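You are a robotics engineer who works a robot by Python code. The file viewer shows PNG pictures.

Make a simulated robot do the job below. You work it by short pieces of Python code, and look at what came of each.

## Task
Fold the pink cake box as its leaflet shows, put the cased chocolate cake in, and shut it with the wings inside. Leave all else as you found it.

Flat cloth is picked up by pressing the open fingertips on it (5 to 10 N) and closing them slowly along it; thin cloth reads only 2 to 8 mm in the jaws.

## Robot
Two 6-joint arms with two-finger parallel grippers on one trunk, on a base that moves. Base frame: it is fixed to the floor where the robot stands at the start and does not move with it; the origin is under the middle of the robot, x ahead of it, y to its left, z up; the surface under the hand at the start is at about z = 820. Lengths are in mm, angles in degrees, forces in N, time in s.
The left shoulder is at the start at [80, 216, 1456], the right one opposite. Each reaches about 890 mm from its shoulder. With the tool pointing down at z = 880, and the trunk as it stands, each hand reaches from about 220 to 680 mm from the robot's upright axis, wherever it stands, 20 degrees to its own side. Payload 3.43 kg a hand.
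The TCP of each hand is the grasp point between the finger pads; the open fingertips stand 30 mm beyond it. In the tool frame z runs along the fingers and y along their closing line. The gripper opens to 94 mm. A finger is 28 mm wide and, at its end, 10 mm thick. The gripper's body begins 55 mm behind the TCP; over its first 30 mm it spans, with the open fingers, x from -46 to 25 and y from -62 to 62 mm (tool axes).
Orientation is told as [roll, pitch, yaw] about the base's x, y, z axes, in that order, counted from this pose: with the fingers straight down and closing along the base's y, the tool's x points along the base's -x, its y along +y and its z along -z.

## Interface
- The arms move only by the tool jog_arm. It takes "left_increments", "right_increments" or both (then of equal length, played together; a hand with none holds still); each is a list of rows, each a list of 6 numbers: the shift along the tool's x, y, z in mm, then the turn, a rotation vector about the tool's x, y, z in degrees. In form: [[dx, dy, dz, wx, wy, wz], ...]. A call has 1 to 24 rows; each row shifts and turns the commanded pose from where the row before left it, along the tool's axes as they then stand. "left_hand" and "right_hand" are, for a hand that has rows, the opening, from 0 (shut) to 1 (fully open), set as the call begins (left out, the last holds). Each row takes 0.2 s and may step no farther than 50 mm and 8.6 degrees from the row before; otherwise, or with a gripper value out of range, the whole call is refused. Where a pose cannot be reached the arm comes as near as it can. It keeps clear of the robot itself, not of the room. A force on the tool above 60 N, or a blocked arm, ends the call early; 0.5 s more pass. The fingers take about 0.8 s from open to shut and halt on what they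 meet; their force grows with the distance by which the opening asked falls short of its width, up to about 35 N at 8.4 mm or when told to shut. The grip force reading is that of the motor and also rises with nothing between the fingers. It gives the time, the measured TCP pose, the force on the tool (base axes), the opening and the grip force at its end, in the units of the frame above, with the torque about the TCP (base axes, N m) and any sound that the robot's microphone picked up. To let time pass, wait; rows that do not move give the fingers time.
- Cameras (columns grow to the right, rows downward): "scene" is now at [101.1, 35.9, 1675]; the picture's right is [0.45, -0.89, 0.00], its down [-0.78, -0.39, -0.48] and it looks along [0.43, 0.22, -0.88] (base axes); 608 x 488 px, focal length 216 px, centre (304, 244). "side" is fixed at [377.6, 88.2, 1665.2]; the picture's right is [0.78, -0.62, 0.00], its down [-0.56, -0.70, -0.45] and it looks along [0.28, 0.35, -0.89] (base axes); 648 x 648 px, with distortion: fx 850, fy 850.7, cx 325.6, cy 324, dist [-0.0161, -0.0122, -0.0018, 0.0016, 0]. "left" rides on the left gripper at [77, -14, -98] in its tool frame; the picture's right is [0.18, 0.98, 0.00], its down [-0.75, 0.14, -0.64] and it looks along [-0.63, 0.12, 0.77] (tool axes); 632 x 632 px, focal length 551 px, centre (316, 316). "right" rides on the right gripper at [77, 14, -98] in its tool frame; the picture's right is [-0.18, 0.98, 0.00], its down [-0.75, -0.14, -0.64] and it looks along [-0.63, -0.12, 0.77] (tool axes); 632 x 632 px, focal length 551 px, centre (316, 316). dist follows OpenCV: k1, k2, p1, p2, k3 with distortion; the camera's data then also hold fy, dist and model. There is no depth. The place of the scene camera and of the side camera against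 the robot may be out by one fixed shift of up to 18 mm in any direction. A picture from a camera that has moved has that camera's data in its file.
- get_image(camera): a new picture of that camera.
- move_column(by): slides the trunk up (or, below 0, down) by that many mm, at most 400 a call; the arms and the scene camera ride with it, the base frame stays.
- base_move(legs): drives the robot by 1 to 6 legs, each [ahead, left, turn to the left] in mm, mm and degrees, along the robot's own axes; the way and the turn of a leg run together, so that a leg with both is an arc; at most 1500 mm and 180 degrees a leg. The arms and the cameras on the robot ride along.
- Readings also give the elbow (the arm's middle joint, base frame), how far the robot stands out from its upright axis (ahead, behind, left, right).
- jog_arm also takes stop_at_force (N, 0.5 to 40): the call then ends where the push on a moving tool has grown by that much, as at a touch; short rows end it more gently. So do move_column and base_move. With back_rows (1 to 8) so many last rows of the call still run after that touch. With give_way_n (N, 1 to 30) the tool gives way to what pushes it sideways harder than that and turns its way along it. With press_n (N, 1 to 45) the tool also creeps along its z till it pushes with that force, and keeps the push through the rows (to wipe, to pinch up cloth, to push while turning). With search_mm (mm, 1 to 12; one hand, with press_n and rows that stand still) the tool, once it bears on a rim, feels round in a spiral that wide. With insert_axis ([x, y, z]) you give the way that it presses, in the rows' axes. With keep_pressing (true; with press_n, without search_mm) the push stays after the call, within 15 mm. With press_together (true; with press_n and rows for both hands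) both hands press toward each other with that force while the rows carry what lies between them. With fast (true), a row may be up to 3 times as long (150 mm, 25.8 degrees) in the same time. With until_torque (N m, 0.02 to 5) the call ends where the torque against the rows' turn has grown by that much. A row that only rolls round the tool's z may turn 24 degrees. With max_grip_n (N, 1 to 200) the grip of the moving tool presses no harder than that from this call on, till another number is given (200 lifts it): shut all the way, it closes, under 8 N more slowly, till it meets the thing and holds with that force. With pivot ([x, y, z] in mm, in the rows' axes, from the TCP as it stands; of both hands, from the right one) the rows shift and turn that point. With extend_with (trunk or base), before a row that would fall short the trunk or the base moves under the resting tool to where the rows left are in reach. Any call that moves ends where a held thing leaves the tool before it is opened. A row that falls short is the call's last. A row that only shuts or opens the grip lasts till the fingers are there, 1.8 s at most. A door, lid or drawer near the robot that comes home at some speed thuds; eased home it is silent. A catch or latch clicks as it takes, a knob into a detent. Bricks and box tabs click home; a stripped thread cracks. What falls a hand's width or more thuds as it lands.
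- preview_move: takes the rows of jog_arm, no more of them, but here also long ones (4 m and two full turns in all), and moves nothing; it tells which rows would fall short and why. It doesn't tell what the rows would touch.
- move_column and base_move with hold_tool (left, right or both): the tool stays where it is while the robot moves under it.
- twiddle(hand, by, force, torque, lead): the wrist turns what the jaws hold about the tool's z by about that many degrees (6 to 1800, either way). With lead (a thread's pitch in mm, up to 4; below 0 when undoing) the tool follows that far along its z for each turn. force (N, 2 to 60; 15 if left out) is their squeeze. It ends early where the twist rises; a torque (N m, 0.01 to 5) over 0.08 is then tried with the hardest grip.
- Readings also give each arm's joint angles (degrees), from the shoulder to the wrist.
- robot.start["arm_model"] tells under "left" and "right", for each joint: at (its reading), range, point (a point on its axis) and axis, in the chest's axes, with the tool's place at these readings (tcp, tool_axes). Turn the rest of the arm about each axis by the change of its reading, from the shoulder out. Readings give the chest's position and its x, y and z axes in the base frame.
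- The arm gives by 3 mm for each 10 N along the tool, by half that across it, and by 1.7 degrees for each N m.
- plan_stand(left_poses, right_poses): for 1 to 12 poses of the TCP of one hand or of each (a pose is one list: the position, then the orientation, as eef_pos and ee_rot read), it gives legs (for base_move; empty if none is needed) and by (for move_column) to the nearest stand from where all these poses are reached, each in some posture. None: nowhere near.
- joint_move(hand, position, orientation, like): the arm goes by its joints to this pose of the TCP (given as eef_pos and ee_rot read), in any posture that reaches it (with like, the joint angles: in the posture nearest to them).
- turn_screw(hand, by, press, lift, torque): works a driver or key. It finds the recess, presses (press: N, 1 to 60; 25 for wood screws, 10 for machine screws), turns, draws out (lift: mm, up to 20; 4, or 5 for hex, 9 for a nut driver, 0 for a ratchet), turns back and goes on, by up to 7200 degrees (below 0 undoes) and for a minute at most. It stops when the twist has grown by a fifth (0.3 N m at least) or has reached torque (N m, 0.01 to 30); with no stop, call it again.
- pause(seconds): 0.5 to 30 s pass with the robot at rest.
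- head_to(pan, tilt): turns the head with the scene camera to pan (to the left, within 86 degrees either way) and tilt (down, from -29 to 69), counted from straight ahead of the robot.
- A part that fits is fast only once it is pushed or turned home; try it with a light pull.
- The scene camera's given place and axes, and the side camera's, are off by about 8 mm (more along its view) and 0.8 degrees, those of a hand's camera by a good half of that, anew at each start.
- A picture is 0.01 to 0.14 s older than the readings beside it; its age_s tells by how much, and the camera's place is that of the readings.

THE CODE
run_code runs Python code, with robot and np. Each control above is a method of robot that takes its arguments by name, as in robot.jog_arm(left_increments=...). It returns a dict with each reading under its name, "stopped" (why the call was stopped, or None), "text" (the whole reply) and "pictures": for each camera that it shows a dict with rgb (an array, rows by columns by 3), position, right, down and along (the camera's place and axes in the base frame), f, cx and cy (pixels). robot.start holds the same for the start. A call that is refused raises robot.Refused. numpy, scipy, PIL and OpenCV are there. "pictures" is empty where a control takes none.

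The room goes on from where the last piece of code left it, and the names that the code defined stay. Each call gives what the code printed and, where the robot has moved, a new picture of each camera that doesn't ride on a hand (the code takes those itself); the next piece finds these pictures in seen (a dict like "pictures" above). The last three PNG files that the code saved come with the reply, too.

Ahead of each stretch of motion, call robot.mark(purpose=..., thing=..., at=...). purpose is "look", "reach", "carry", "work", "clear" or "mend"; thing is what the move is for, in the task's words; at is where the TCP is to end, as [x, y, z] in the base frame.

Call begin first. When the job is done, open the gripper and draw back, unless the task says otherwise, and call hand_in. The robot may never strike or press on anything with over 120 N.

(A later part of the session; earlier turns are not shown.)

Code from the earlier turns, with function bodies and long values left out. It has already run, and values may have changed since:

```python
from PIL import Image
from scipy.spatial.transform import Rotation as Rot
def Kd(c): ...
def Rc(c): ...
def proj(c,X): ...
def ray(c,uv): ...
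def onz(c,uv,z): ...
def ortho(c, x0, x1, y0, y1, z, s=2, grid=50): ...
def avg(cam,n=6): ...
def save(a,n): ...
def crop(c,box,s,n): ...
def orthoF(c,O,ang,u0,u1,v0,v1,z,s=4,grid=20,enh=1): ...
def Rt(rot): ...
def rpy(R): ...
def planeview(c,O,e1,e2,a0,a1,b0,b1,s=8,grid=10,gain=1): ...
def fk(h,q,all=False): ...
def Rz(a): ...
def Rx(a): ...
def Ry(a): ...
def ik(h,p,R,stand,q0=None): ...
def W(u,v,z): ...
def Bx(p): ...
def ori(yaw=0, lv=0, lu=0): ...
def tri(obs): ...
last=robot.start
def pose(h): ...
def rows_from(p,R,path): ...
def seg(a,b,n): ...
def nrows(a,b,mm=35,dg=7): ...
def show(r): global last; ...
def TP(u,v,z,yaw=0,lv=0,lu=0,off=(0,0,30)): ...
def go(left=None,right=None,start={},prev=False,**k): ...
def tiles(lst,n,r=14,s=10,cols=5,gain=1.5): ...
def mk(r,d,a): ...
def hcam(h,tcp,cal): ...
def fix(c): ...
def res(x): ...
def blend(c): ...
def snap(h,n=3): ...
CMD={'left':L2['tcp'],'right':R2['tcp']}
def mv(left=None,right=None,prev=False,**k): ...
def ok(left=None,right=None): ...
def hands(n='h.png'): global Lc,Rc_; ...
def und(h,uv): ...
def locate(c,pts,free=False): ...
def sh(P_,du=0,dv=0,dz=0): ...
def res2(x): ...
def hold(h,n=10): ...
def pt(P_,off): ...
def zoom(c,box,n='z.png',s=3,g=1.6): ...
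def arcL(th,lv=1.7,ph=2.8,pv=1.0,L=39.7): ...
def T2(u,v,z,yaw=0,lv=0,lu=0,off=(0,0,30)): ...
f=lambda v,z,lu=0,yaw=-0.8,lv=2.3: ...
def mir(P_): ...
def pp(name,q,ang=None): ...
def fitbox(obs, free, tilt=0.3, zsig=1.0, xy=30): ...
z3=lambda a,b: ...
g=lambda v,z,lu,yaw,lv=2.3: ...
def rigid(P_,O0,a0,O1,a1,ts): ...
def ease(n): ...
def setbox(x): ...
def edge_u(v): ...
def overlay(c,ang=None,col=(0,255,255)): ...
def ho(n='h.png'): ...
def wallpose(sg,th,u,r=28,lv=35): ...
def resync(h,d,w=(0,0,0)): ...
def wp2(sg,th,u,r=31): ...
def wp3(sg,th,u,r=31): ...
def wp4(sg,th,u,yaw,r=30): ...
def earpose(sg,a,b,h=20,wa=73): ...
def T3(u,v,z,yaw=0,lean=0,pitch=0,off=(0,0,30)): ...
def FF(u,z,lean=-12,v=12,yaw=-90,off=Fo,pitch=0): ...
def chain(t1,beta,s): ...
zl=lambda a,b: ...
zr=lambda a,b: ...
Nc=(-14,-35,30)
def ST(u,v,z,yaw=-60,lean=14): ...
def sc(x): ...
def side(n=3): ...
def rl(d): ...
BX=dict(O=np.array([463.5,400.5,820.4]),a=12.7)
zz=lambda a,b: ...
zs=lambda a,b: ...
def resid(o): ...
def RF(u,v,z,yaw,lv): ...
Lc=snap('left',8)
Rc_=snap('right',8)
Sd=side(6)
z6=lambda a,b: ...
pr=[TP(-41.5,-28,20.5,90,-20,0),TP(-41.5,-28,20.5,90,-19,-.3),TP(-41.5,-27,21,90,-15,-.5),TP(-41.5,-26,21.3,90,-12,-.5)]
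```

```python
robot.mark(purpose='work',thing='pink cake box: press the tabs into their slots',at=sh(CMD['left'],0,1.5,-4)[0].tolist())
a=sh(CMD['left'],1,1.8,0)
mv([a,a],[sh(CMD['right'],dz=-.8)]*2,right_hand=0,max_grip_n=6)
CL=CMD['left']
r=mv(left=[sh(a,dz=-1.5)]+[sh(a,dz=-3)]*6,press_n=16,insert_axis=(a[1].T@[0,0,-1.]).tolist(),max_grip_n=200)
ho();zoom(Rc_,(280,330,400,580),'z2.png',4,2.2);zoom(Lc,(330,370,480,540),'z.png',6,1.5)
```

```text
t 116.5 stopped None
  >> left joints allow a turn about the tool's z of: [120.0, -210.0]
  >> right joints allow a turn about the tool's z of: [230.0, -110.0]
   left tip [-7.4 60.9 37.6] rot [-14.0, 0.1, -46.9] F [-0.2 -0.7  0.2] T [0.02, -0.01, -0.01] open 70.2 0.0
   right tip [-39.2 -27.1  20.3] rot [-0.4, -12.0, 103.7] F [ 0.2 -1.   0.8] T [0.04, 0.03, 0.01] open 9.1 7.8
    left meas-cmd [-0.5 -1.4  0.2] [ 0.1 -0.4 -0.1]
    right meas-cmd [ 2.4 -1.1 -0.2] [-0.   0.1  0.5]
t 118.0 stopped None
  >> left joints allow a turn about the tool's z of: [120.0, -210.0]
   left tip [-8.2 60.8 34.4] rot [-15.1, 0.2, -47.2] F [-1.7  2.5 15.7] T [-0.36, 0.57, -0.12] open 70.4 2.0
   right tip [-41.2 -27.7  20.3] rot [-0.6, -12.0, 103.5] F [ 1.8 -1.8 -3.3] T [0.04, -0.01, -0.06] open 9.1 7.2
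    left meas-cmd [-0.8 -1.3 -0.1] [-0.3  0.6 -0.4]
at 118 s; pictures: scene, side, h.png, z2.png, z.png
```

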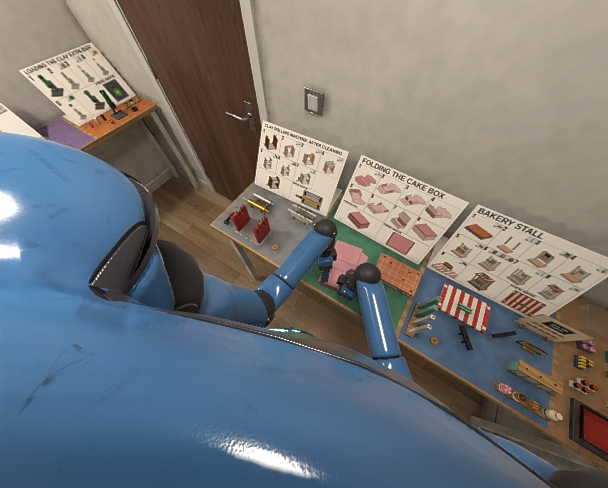

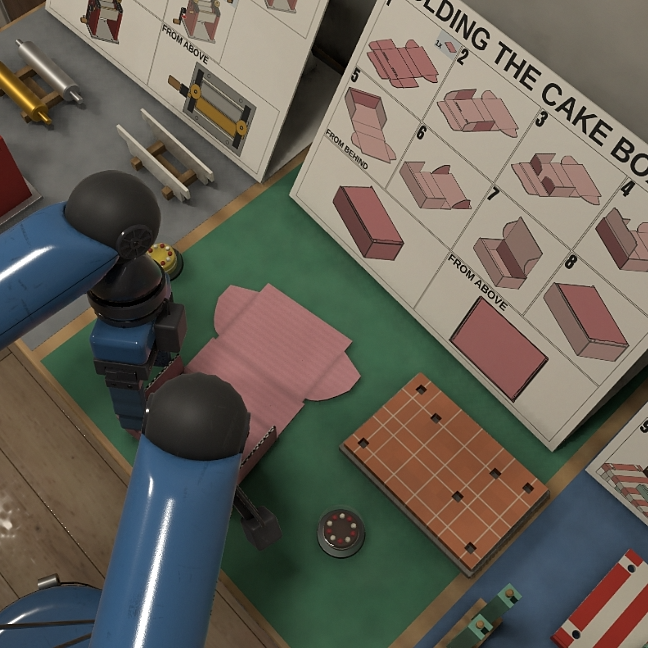

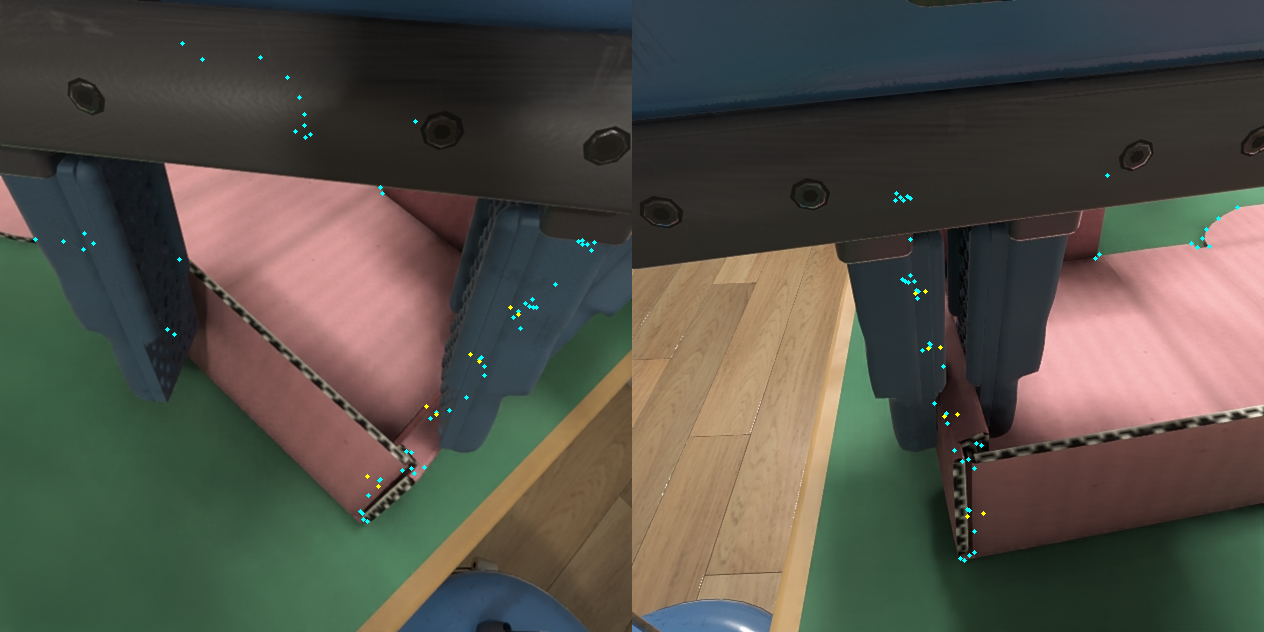

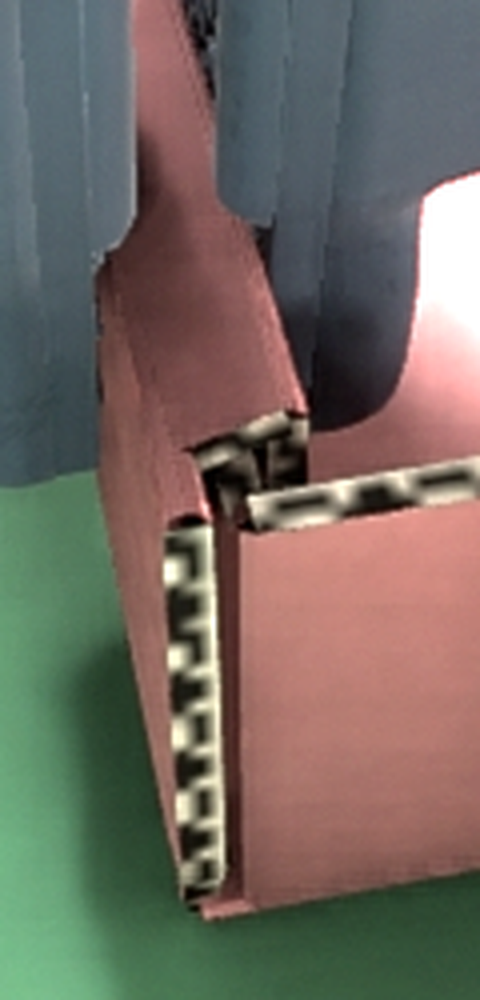

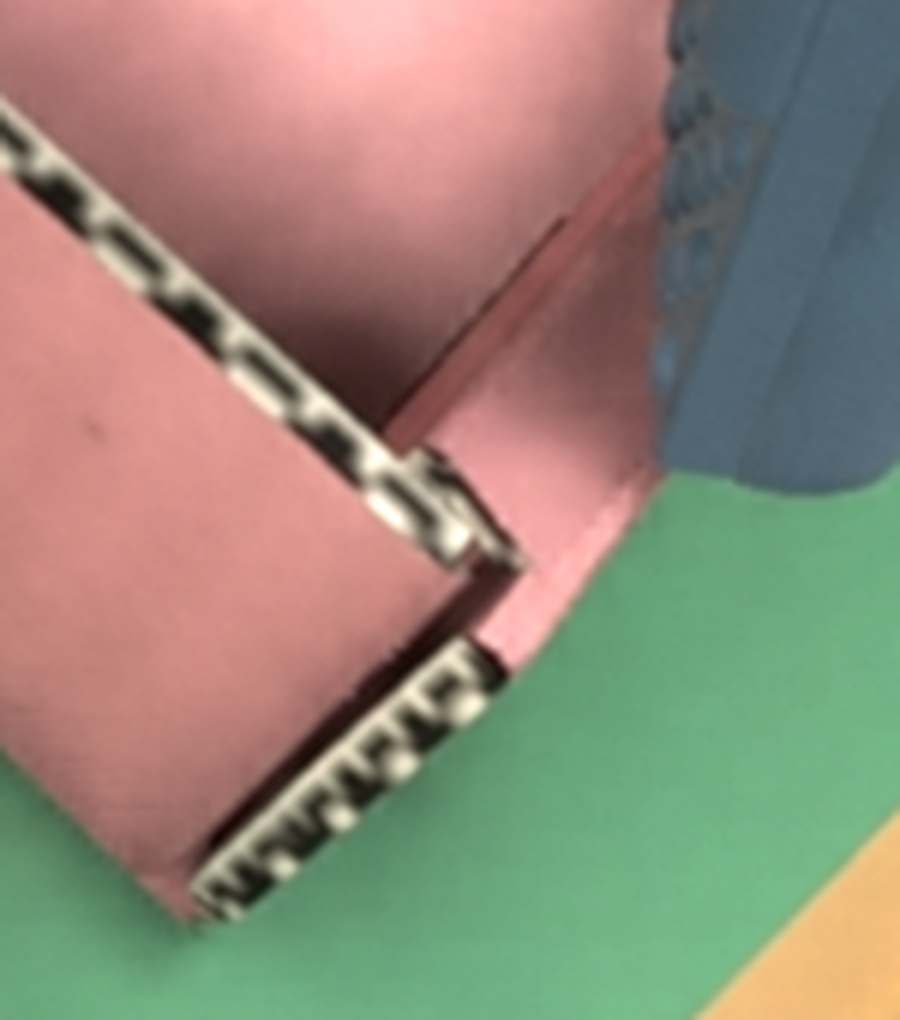

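```python
print([l for l in last['text'].split('\n') if 'ound' in l or 'lick' in l or 'hear' in l])
def show(r):
    global last; last=r
    print('t',r['clock'],'stopped',r['stopped'])
    known=['clock','trunk travel','robot x','stands out','chest','head pan']+[h+k for h in('left','right') for k in('_eef','_ee_rot','_force','_mean force','_torque','_opening','_grip_force','_joint angles','_elbow',' joints allow')]
    for l in r['text'].split('\n'):
        if not l.startswith(tuple(known)): print('  >>',l)
    for h in('left','right'):
        p,R=pose(h)
        print('  ',h,'tip',Bx(p+30*R[:,2]).round(1),'rot',r[h+'_ee_rot'],'F',(Rz(-BX['a'])@np.array(r.get(h+'_mean force',r[h+'_force']))).round(1),'T',(Rz(-BX['a'])@np.array(r[h+'_torque'])).round(2),'open',r[h+'_opening'],r[h+'_grip_force'])
    return r
r=mv(left=[CMD['left']]*6,press_n=26,insert_axis=(CMD['left'][1].T@[0,0,-1.]).tolist())
ho();zoom(Rc_,(280,330,400,580),'z2.png',4,2.2);zoom(Lc,(330,370,480,540),'z.png',6,1.5)
```

```text
[]
t 119.4 stopped None
   left tip [-7.5 60.7 34.6] rot [-15.7, 0.2, -47.3] F [-2.3  3.1 23.8] T [-0.42  0.97 -0.17] open 71.0 3.9
   right tip [-41.4 -27.8  20. ] rot [-0.6, -11.9, 103.5] F [ 1.6 -1.8 -4.5] T [-0.04 -0.05 -0.12] open 9.1 8.1
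    left meas-cmd [ 0.9 -0.   0.1] [-0.3  0.5 -0.1]
at 119 s; pictures: scene, side, h.png, z2.png, z.png
```

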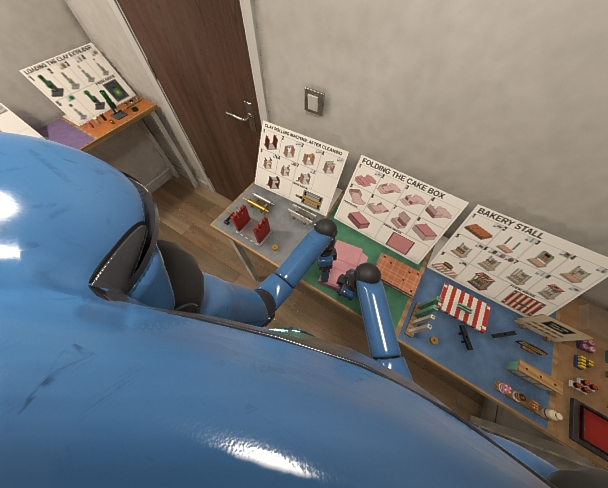

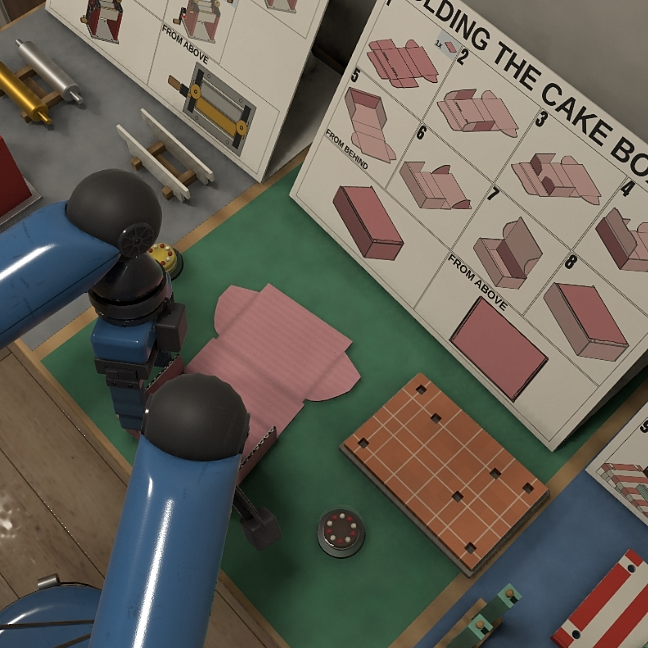

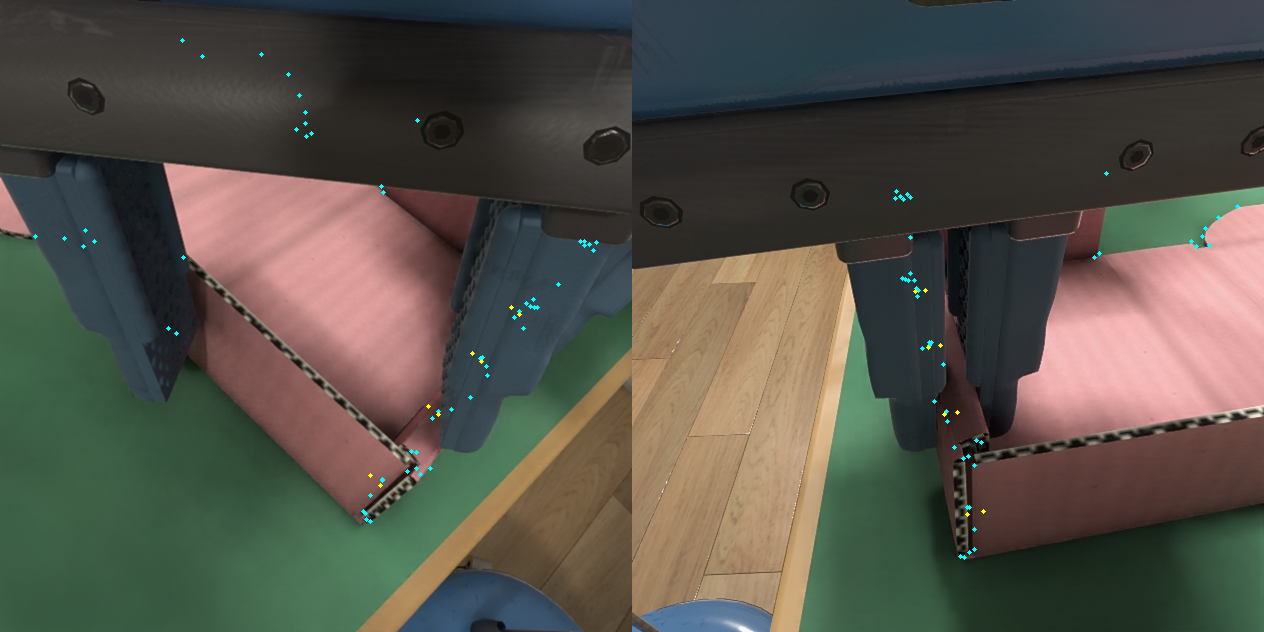

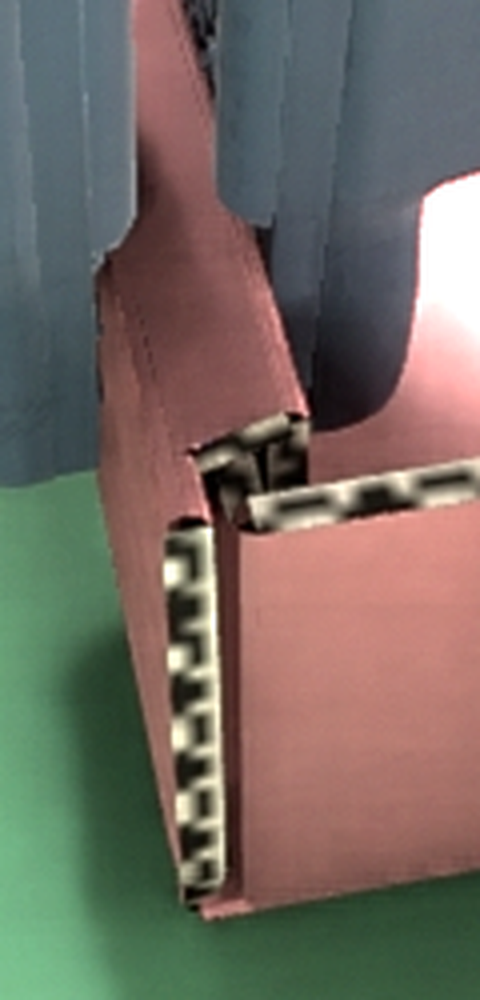

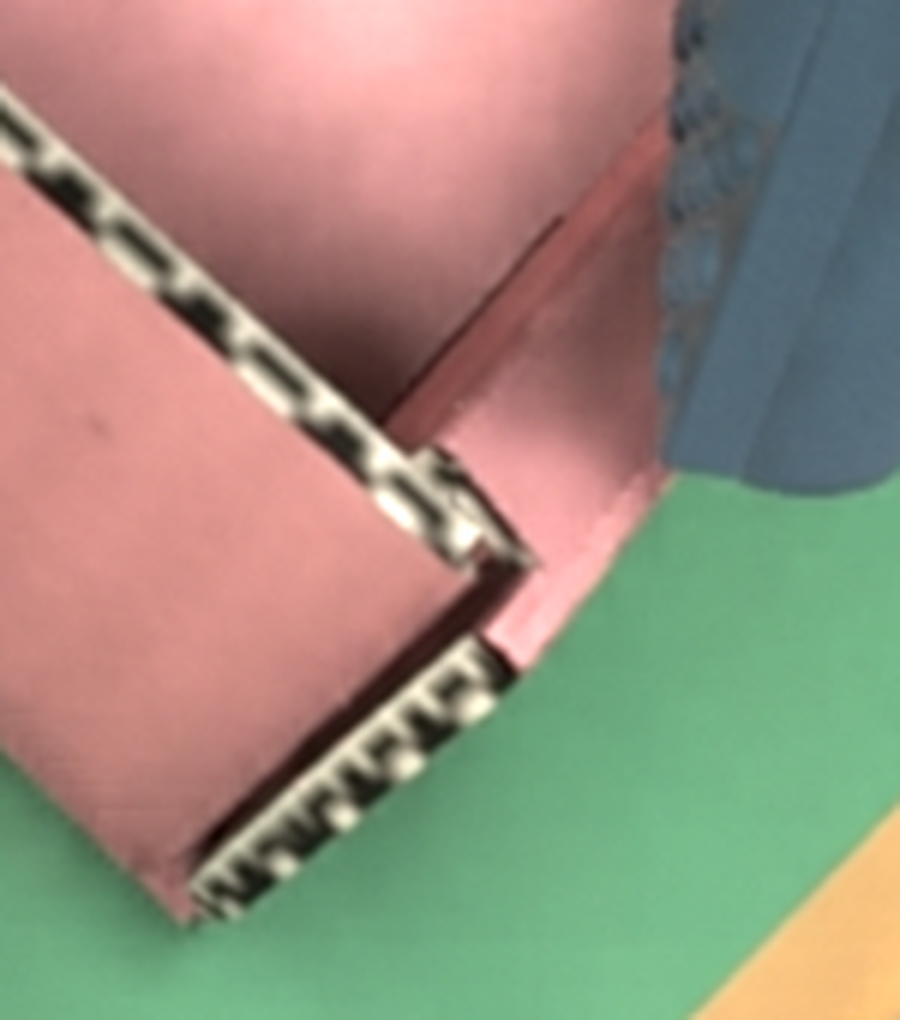

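```python
# left: true command lies about 7 mm under the measured pose
CMD['left']=sh((pose('left')[0],CL[1]),0,0,-7)
pl=[sh(CMD['left'],dz=d) for d in(3,5.3,5.3,5.3,5.3,5.3,5.3)]
pr=[TP(u,-26,z,90,-12,lu) for u,z,lu in[(-41.7,20,0),(-42.2,19.5,1),(-42.7,19.3,2),(-43,19.3,3)]+[(-43,19.3,3)]*3]
mv(pl,pr,right_hand=0,max_grip_n=16)
ho();zoom(Rc_,(280,330,400,580),'z2.png',4,2.2);zoom(Lc,(330,370,480,540),'z.png',6,1.5)
```

```text
t 120.9 stopped None
   left tip [-6.8 60.7 34.7] rot [-14.9, 0.0, -47.0] F [ 0.6  0.7 14.5] T [-0.25  0.5   0.01] open 70.1 1.4
   right tip [-40.2 -26.4  19.6] rot [2.6, -12.0, 102.6] F [ 0.8 -3.1 -1.5] T [-0.03 -0.32 -0.19] open 8.9 16.6
    left meas-cmd [ 0.3 -0.1  1.9] [-0.4  0.3 -0.2]
    right meas-cmd [ 2.6 -0.5  0.3] [ 0.  -0.5  0. ]
at 121 s; pictures: scene, side, h.png, z2.png, z.png
```

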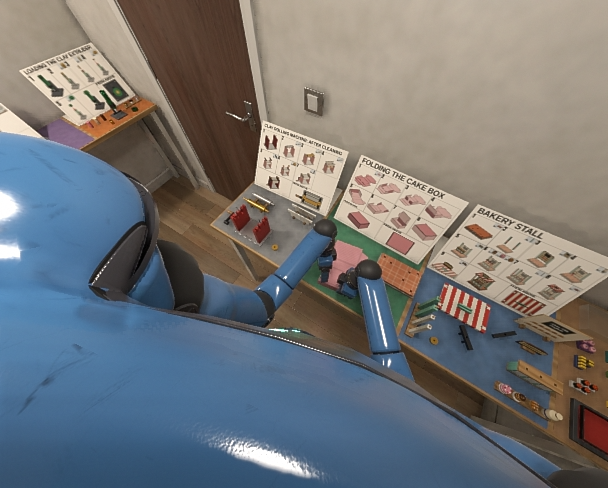

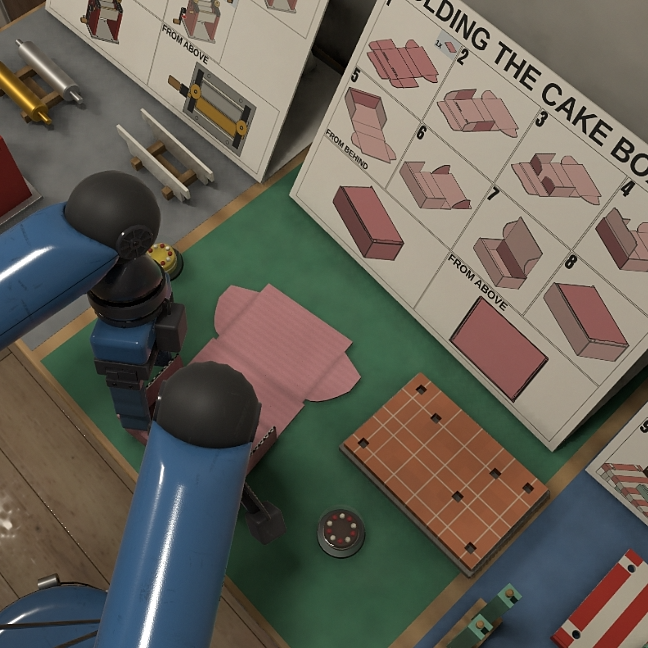

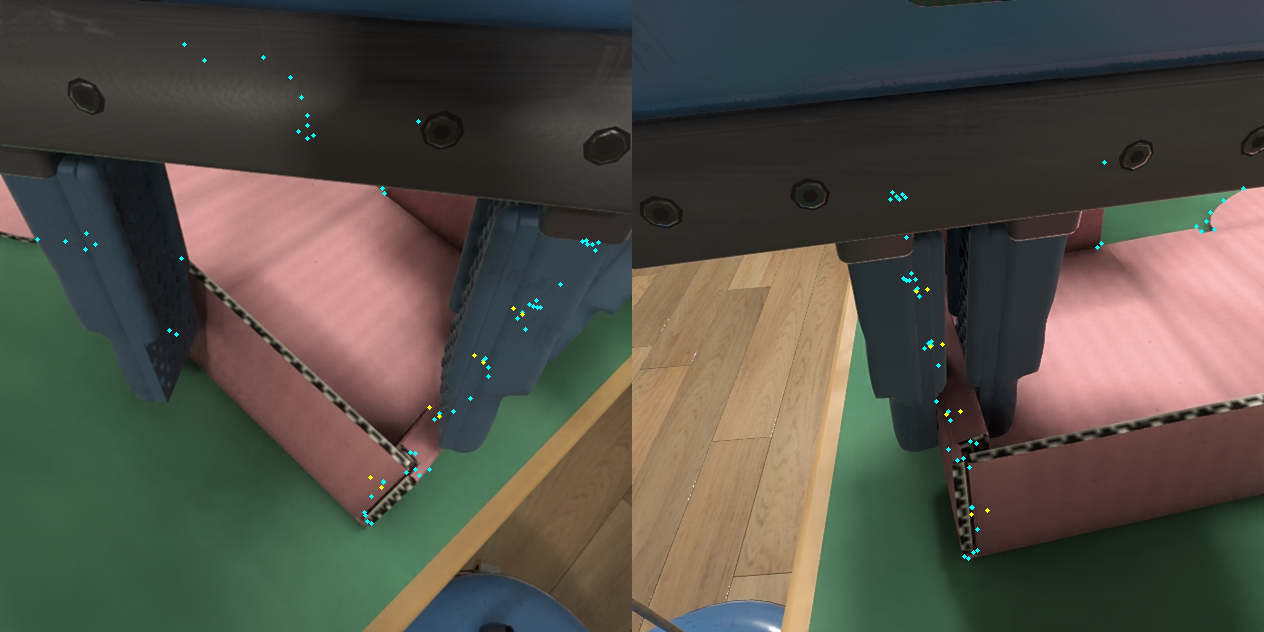

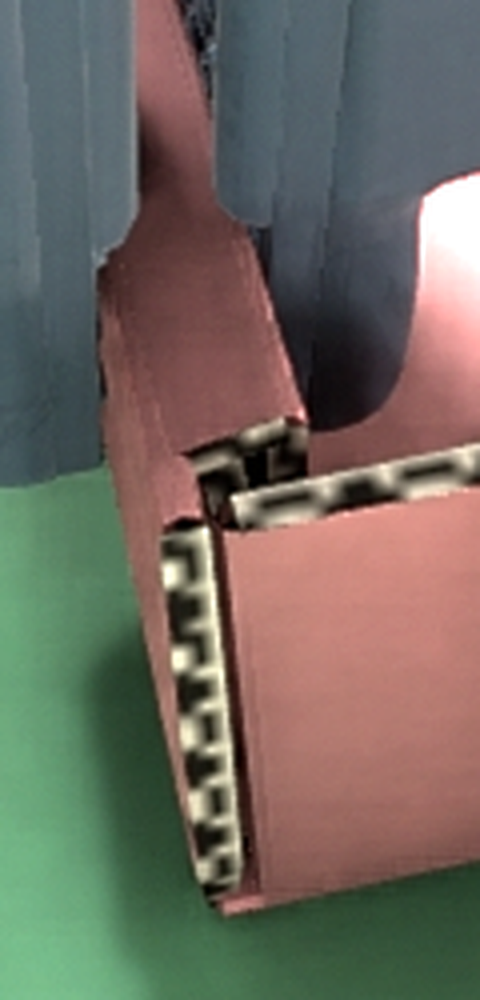

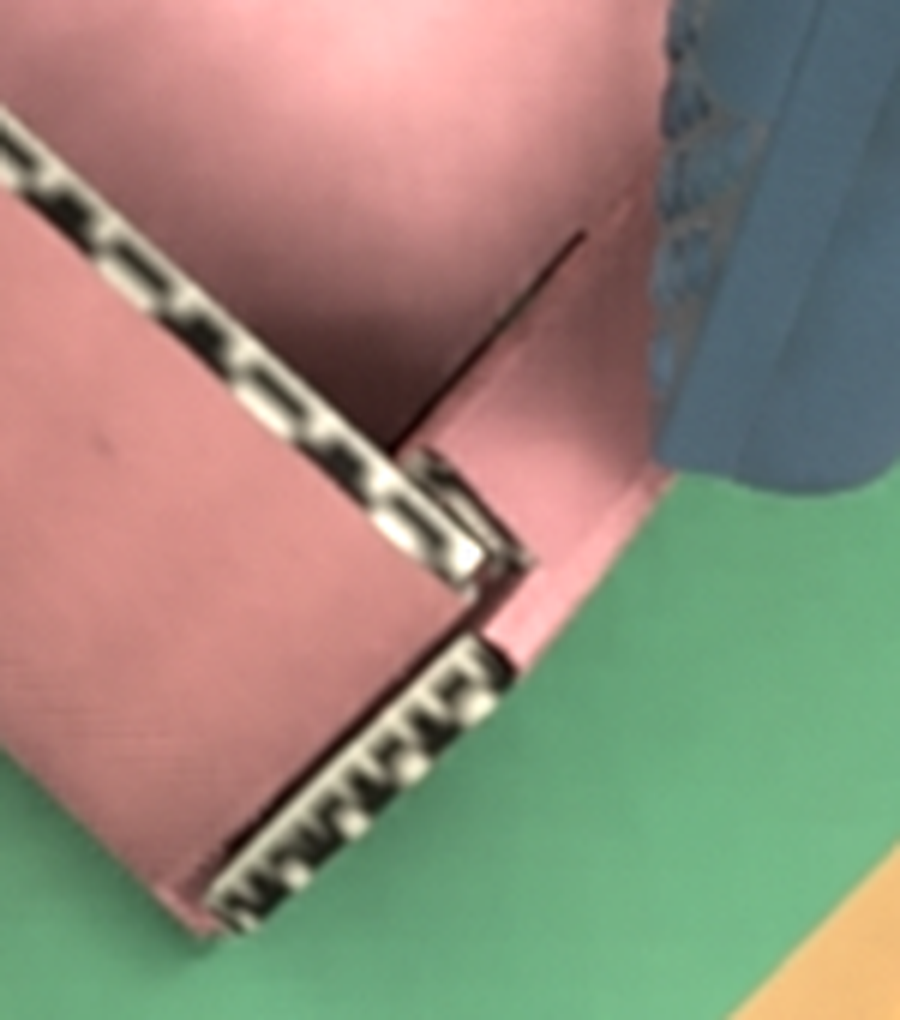

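```python
mv(right=[CMD['right']]*4,right_hand=20/94,max_grip_n=200)
ho();zoom(Rc_,(280,330,400,580),'z2.png',4,2.2);zoom(Lc,(330,370,480,540),'z.png',6,1.5)
```

```text
t 122.3 stopped None
  >> heard: click, click
   left tip [-7.1 60.8 34.2] rot [-14.8, 0.0, -46.9] F [ 0.4 -0.4 13.6] T [-0.3   0.49  0.03] open 70.2 1.9
   right tip [-42.4 -26.7  19.5] rot [3.2, -12.1, 102.7] F [ 0.3 -0.9 -0.3] T [ 0.01  0.01 -0.01] open 20.2 0.1
    right meas-cmd [ 0.7 -0.7  0.2] [0.1 0.1 0.3]
at 122 s; pictures: scene, side, h.png, z2.png, z.png
```

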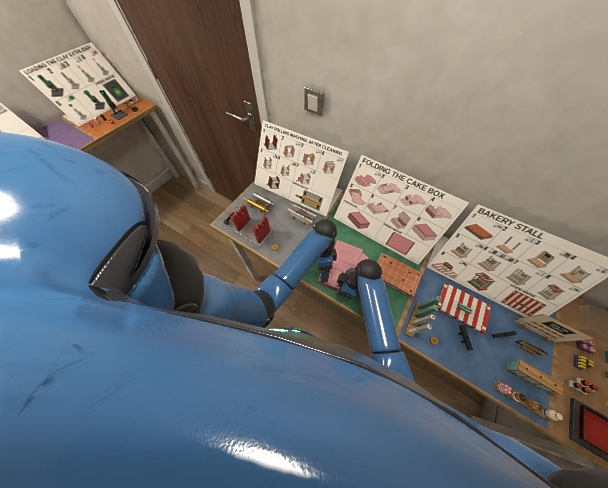

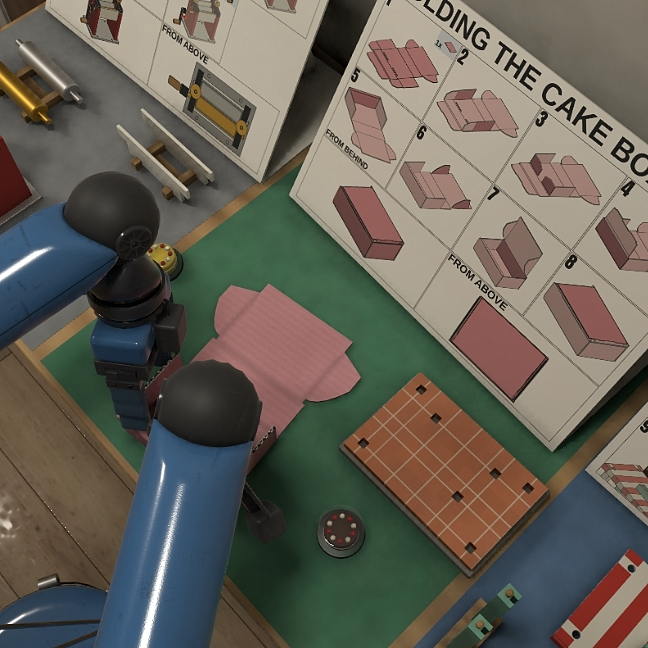

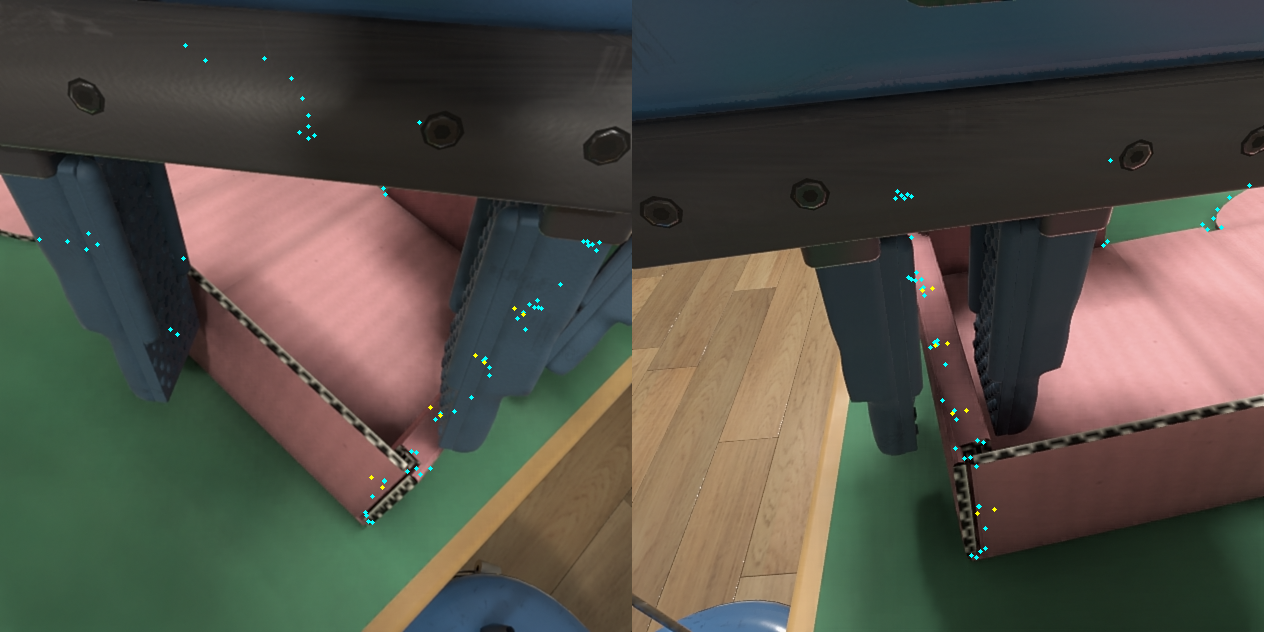

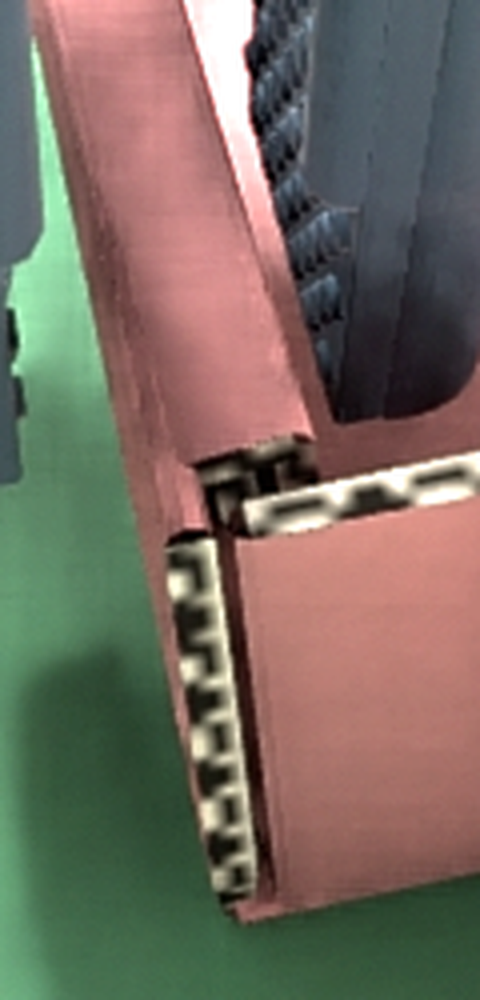

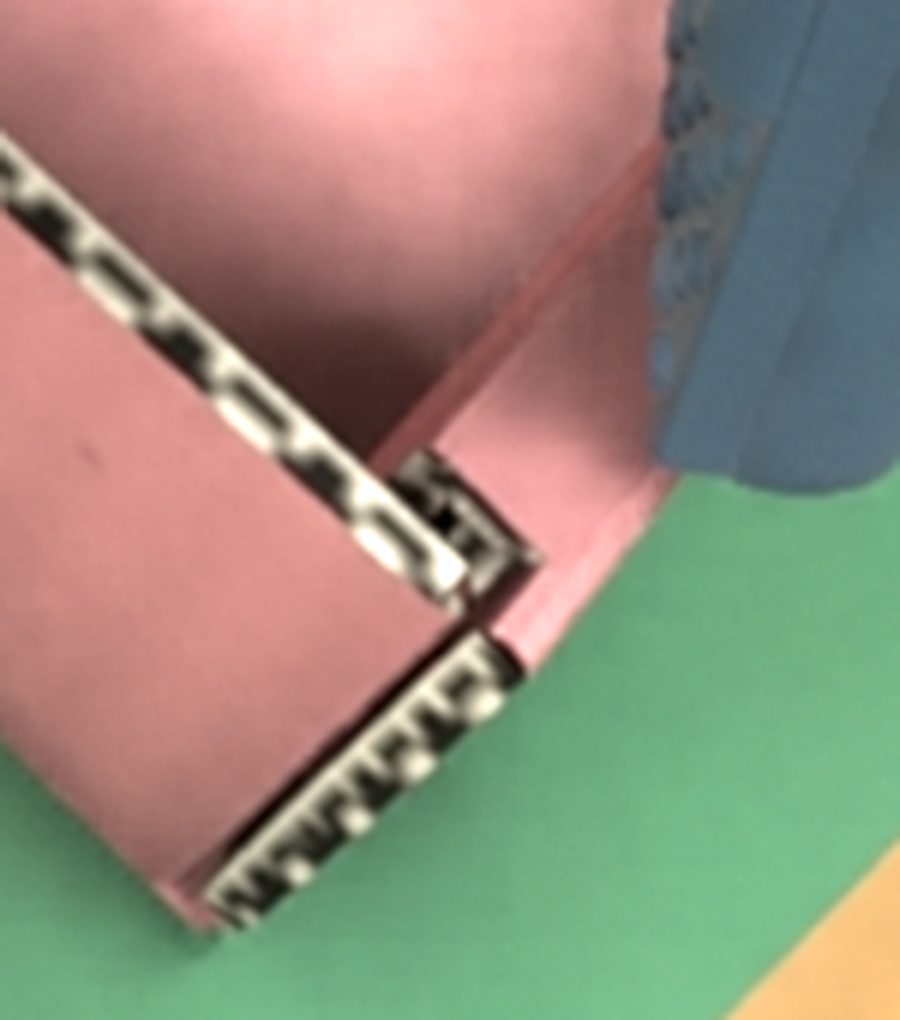

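```python
CMD['left']=sh((pose('left')[0],CL[1]),0,0,-7.5)
PL=(0,20,30);PR=(0,-20,30)
up1=sh(CMD['left'],0,3,22);up2=sh(CMD['left'],10,8,34)
b=T2(140,97,30,0,40,0,PL)
pl=[up1,up2]+seg(up2,b,9)
for P_ in pl: print(pt(P_,PL).round(),pt(P_,PR).round())
if ok(pl):
    robot.mark(purpose='reach',thing='pink cake box: left wing',at=T2(140,96,10,0,40,0,PL)[0].tolist())
    mv(pl[:2]);mv(pl[2:],left_hand=40/94);ho()
    Sd=side();im=Image.fromarray(overlay(Sd)).crop((80,220,400,560));im.resize((960,1020),Image.LANCZOS).save('s.png');zoom(Rc_,(280,330,400,580),'z2.png',4,2.2)
```

```text
[10. 74. 44.] [-24.  54.  54.]
[20. 79. 56.] [-14.  59.  66.]
[33. 81. 53.] [ 2. 59. 64.]
[46. 84. 49.] [18. 58. 63.]
[59. 86. 46.] [35. 58. 62.]
[72. 88. 43.] [51. 59. 61.]
[85. 90. 41.] [69. 59. 60.]
[99. 92. 38.] [86. 60. 59.]
[112.  94.  35.] [104.  62.  58.]
[126.  95.  33.] [122.  64.  57.]
[140.  97.  30.] [140.  66.  56.]
PREVIEW every row is in reach
t 123.2 stopped None
   left tip [ 2.4 67.9 62.4] rot [-14.0, 0.0, -46.9] F [-0.4  1.   0.4] T [-0.03  0.01  0.01] open 70.0 0.0
   right tip [-41.1 -26.4  20.1] rot [3.3, -12.1, 102.7] F [-0.1  0.2 -0.2] T [ 0.02 -0.   -0.01] open 20.2 0.1
    left meas-cmd [-0.9 -1.1  1.8] [ 0.  -0.4 -0.1]
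t 125.6 stopped None
   left tip [138.3  83.3  46.6] rot [-40.0, -0.2, 13.2] F [ 0.7 -0.4  0.2] T [-0.02  0.01  0.  ] open 39.8 0.0
   right tip [-41.2 -26.3  19.8] rot [3.3, -12.1, 102.7] F [ 0.1 -0.1  0.2] T [-0.03  0.02  0.01] open 20.2 0.1
    left meas-cmd [-1.8  1.6  3.8] [ 0.  -0.2  0.1]
at 126 s; pictures: scene, side, h.png, s.png, z2.png
```

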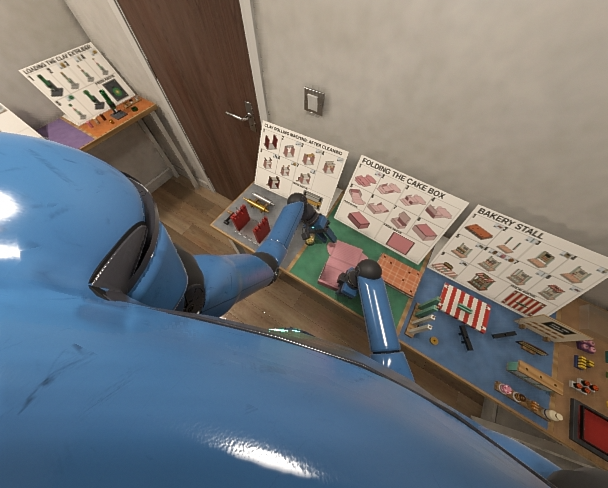

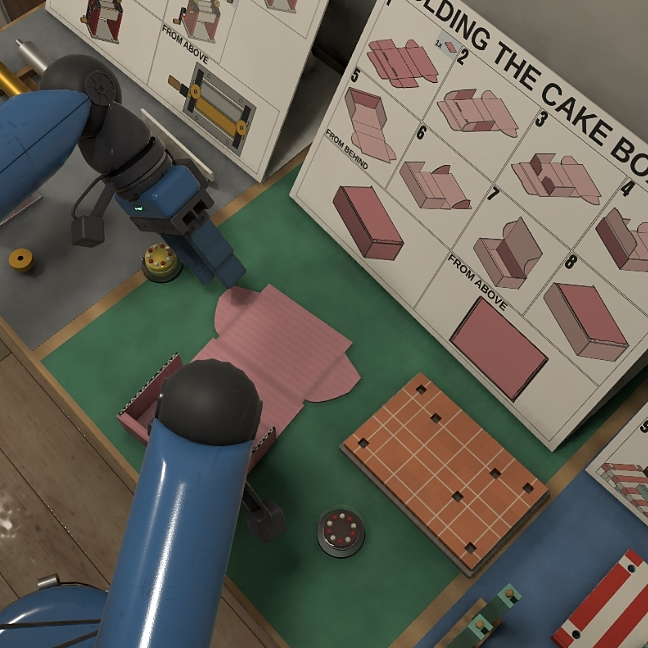

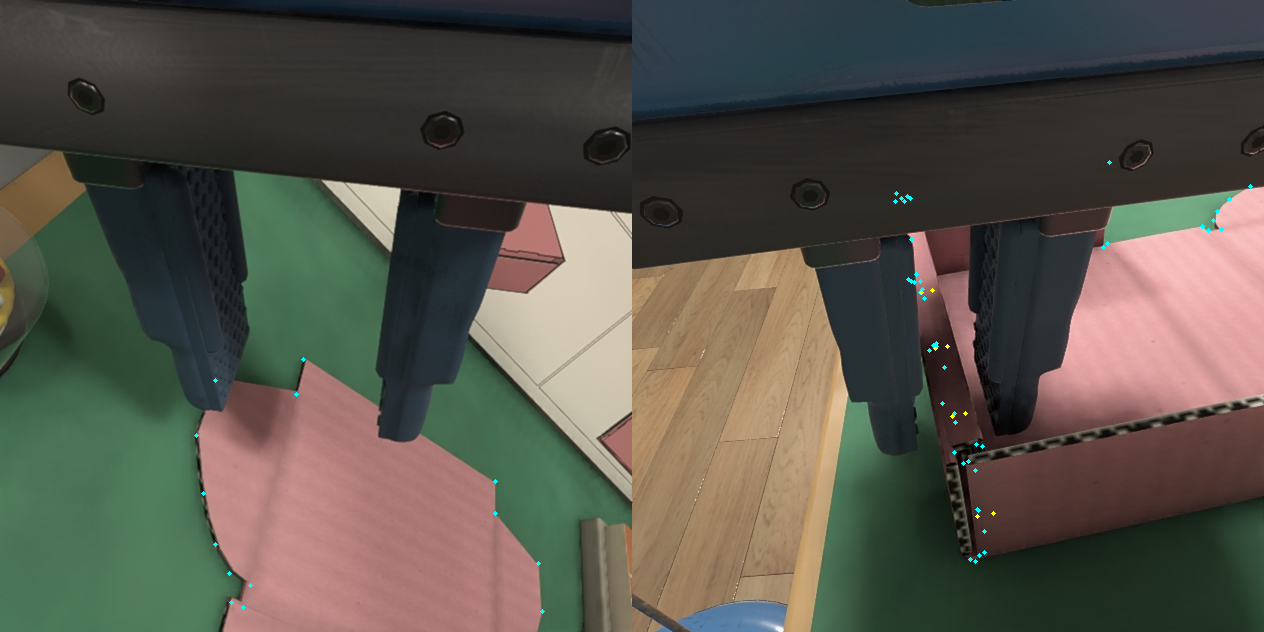

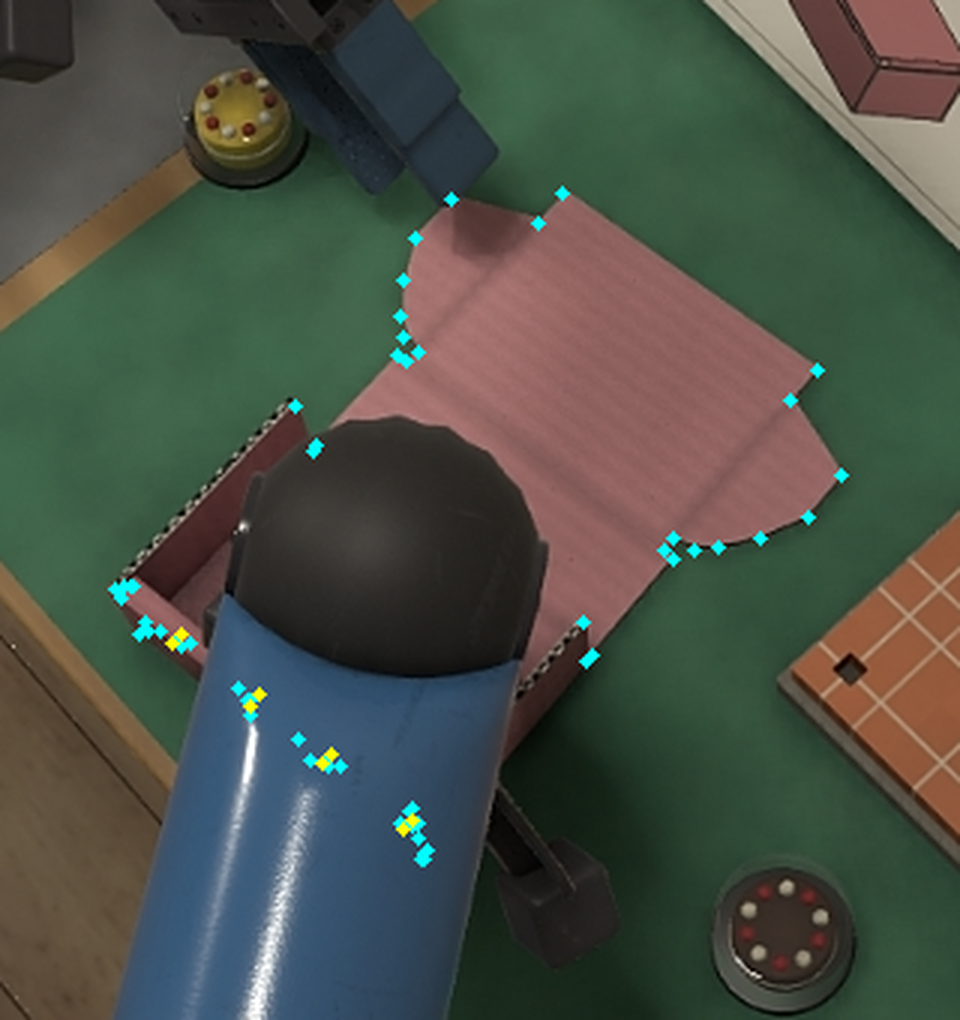

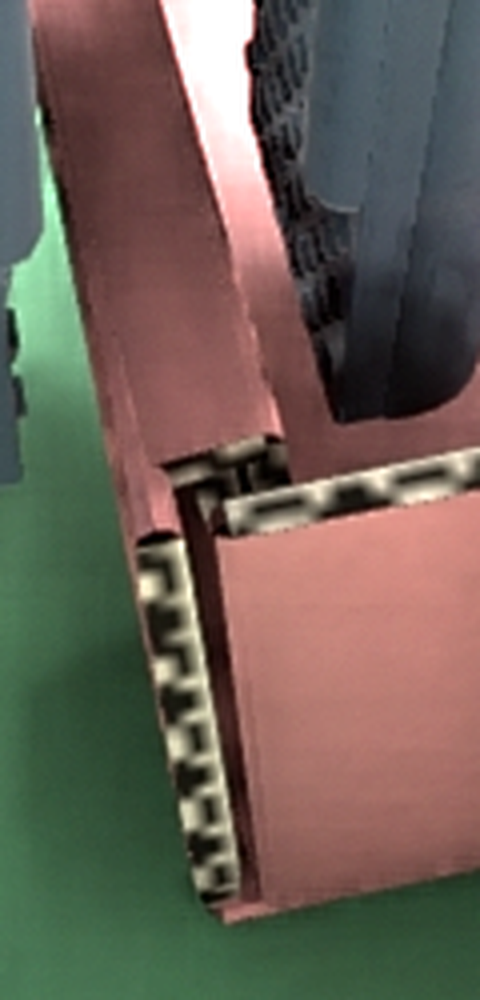

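```python
resync('left',(-1.4,.6,3),(0,-.3,0))
BX['O']=W(-.5,0,0)
g=TP(-43.5,-26,20,90,-12,-1)
robot.mark(purpose='reach',thing='pink cake box: front wall',at=g[0].tolist())
mv(right=[g,g],right_hand=0,max_grip_n=12)
def pitchbox(P_,d,lift=0):
    H=W(-47,0,0);Rr=Rot.from_rotvec(Rz(BX['a'])@[0,-np.radians(d),0]).as_matrix();return (H+Rr@(P_[0]-H)+[0,0,lift],Rr@P_[1])
pr=[pitchbox(g,d,l) for d,l in[(2,.5),(6,1),(10,1),(12.5,1),(12.5,1)]]
pl=[T2(138,97,z,0,40,0,PL) for z in(25,18,13,11,11)]
if last['right_opening']<12 and ok(pl,pr):
    robot.mark(purpose='work',thing='pink cake box: tip it so the wings lift',at=pr[-1][0].tolist())
    mv(pl,pr)
ho()
```

```text
t 126.9 stopped None
   left tip [138.4  83.   46.7] rot [-40.1, -0.3, 13.1] F [-0.1 -0.4 -0.1] T [-0.02  0.   -0.03] open 39.8 0.0
   right tip [-42.3 -26.9  19.4] rot [-0.8, -12.1, 103.7] F [1.3 0.1 0. ] T [-0.03  0.04 -0.01] open 9.3 10.1
    right meas-cmd [ 1.4 -0.9 -0.6] [0.1 0.2 0.4]
PREVIEW every row is in reach
t 128.0 stopped None
   left tip [139.1  82.3  23.4] rot [-40.1, -0.3, 13.1] F [-0.6 -0.2  0.2] T [0.01 0.01 0.01] open 39.8 0.1
   right tip [-46.6 -27.   22.5] rot [-13.7, -11.6, 106.1] F [-0.6 -1.2 -0.4] T [-0.03  0.05 -0.01] open 9.2 10.5
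    left meas-cmd [ 1.   0.7 -0.5] [-0.1 -0.3 -0. ]
    right meas-cmd [ 1.3 -1.   1.3] [-0.1  0.1  0.2]
at 128 s; pictures: scene, side, h.png
```

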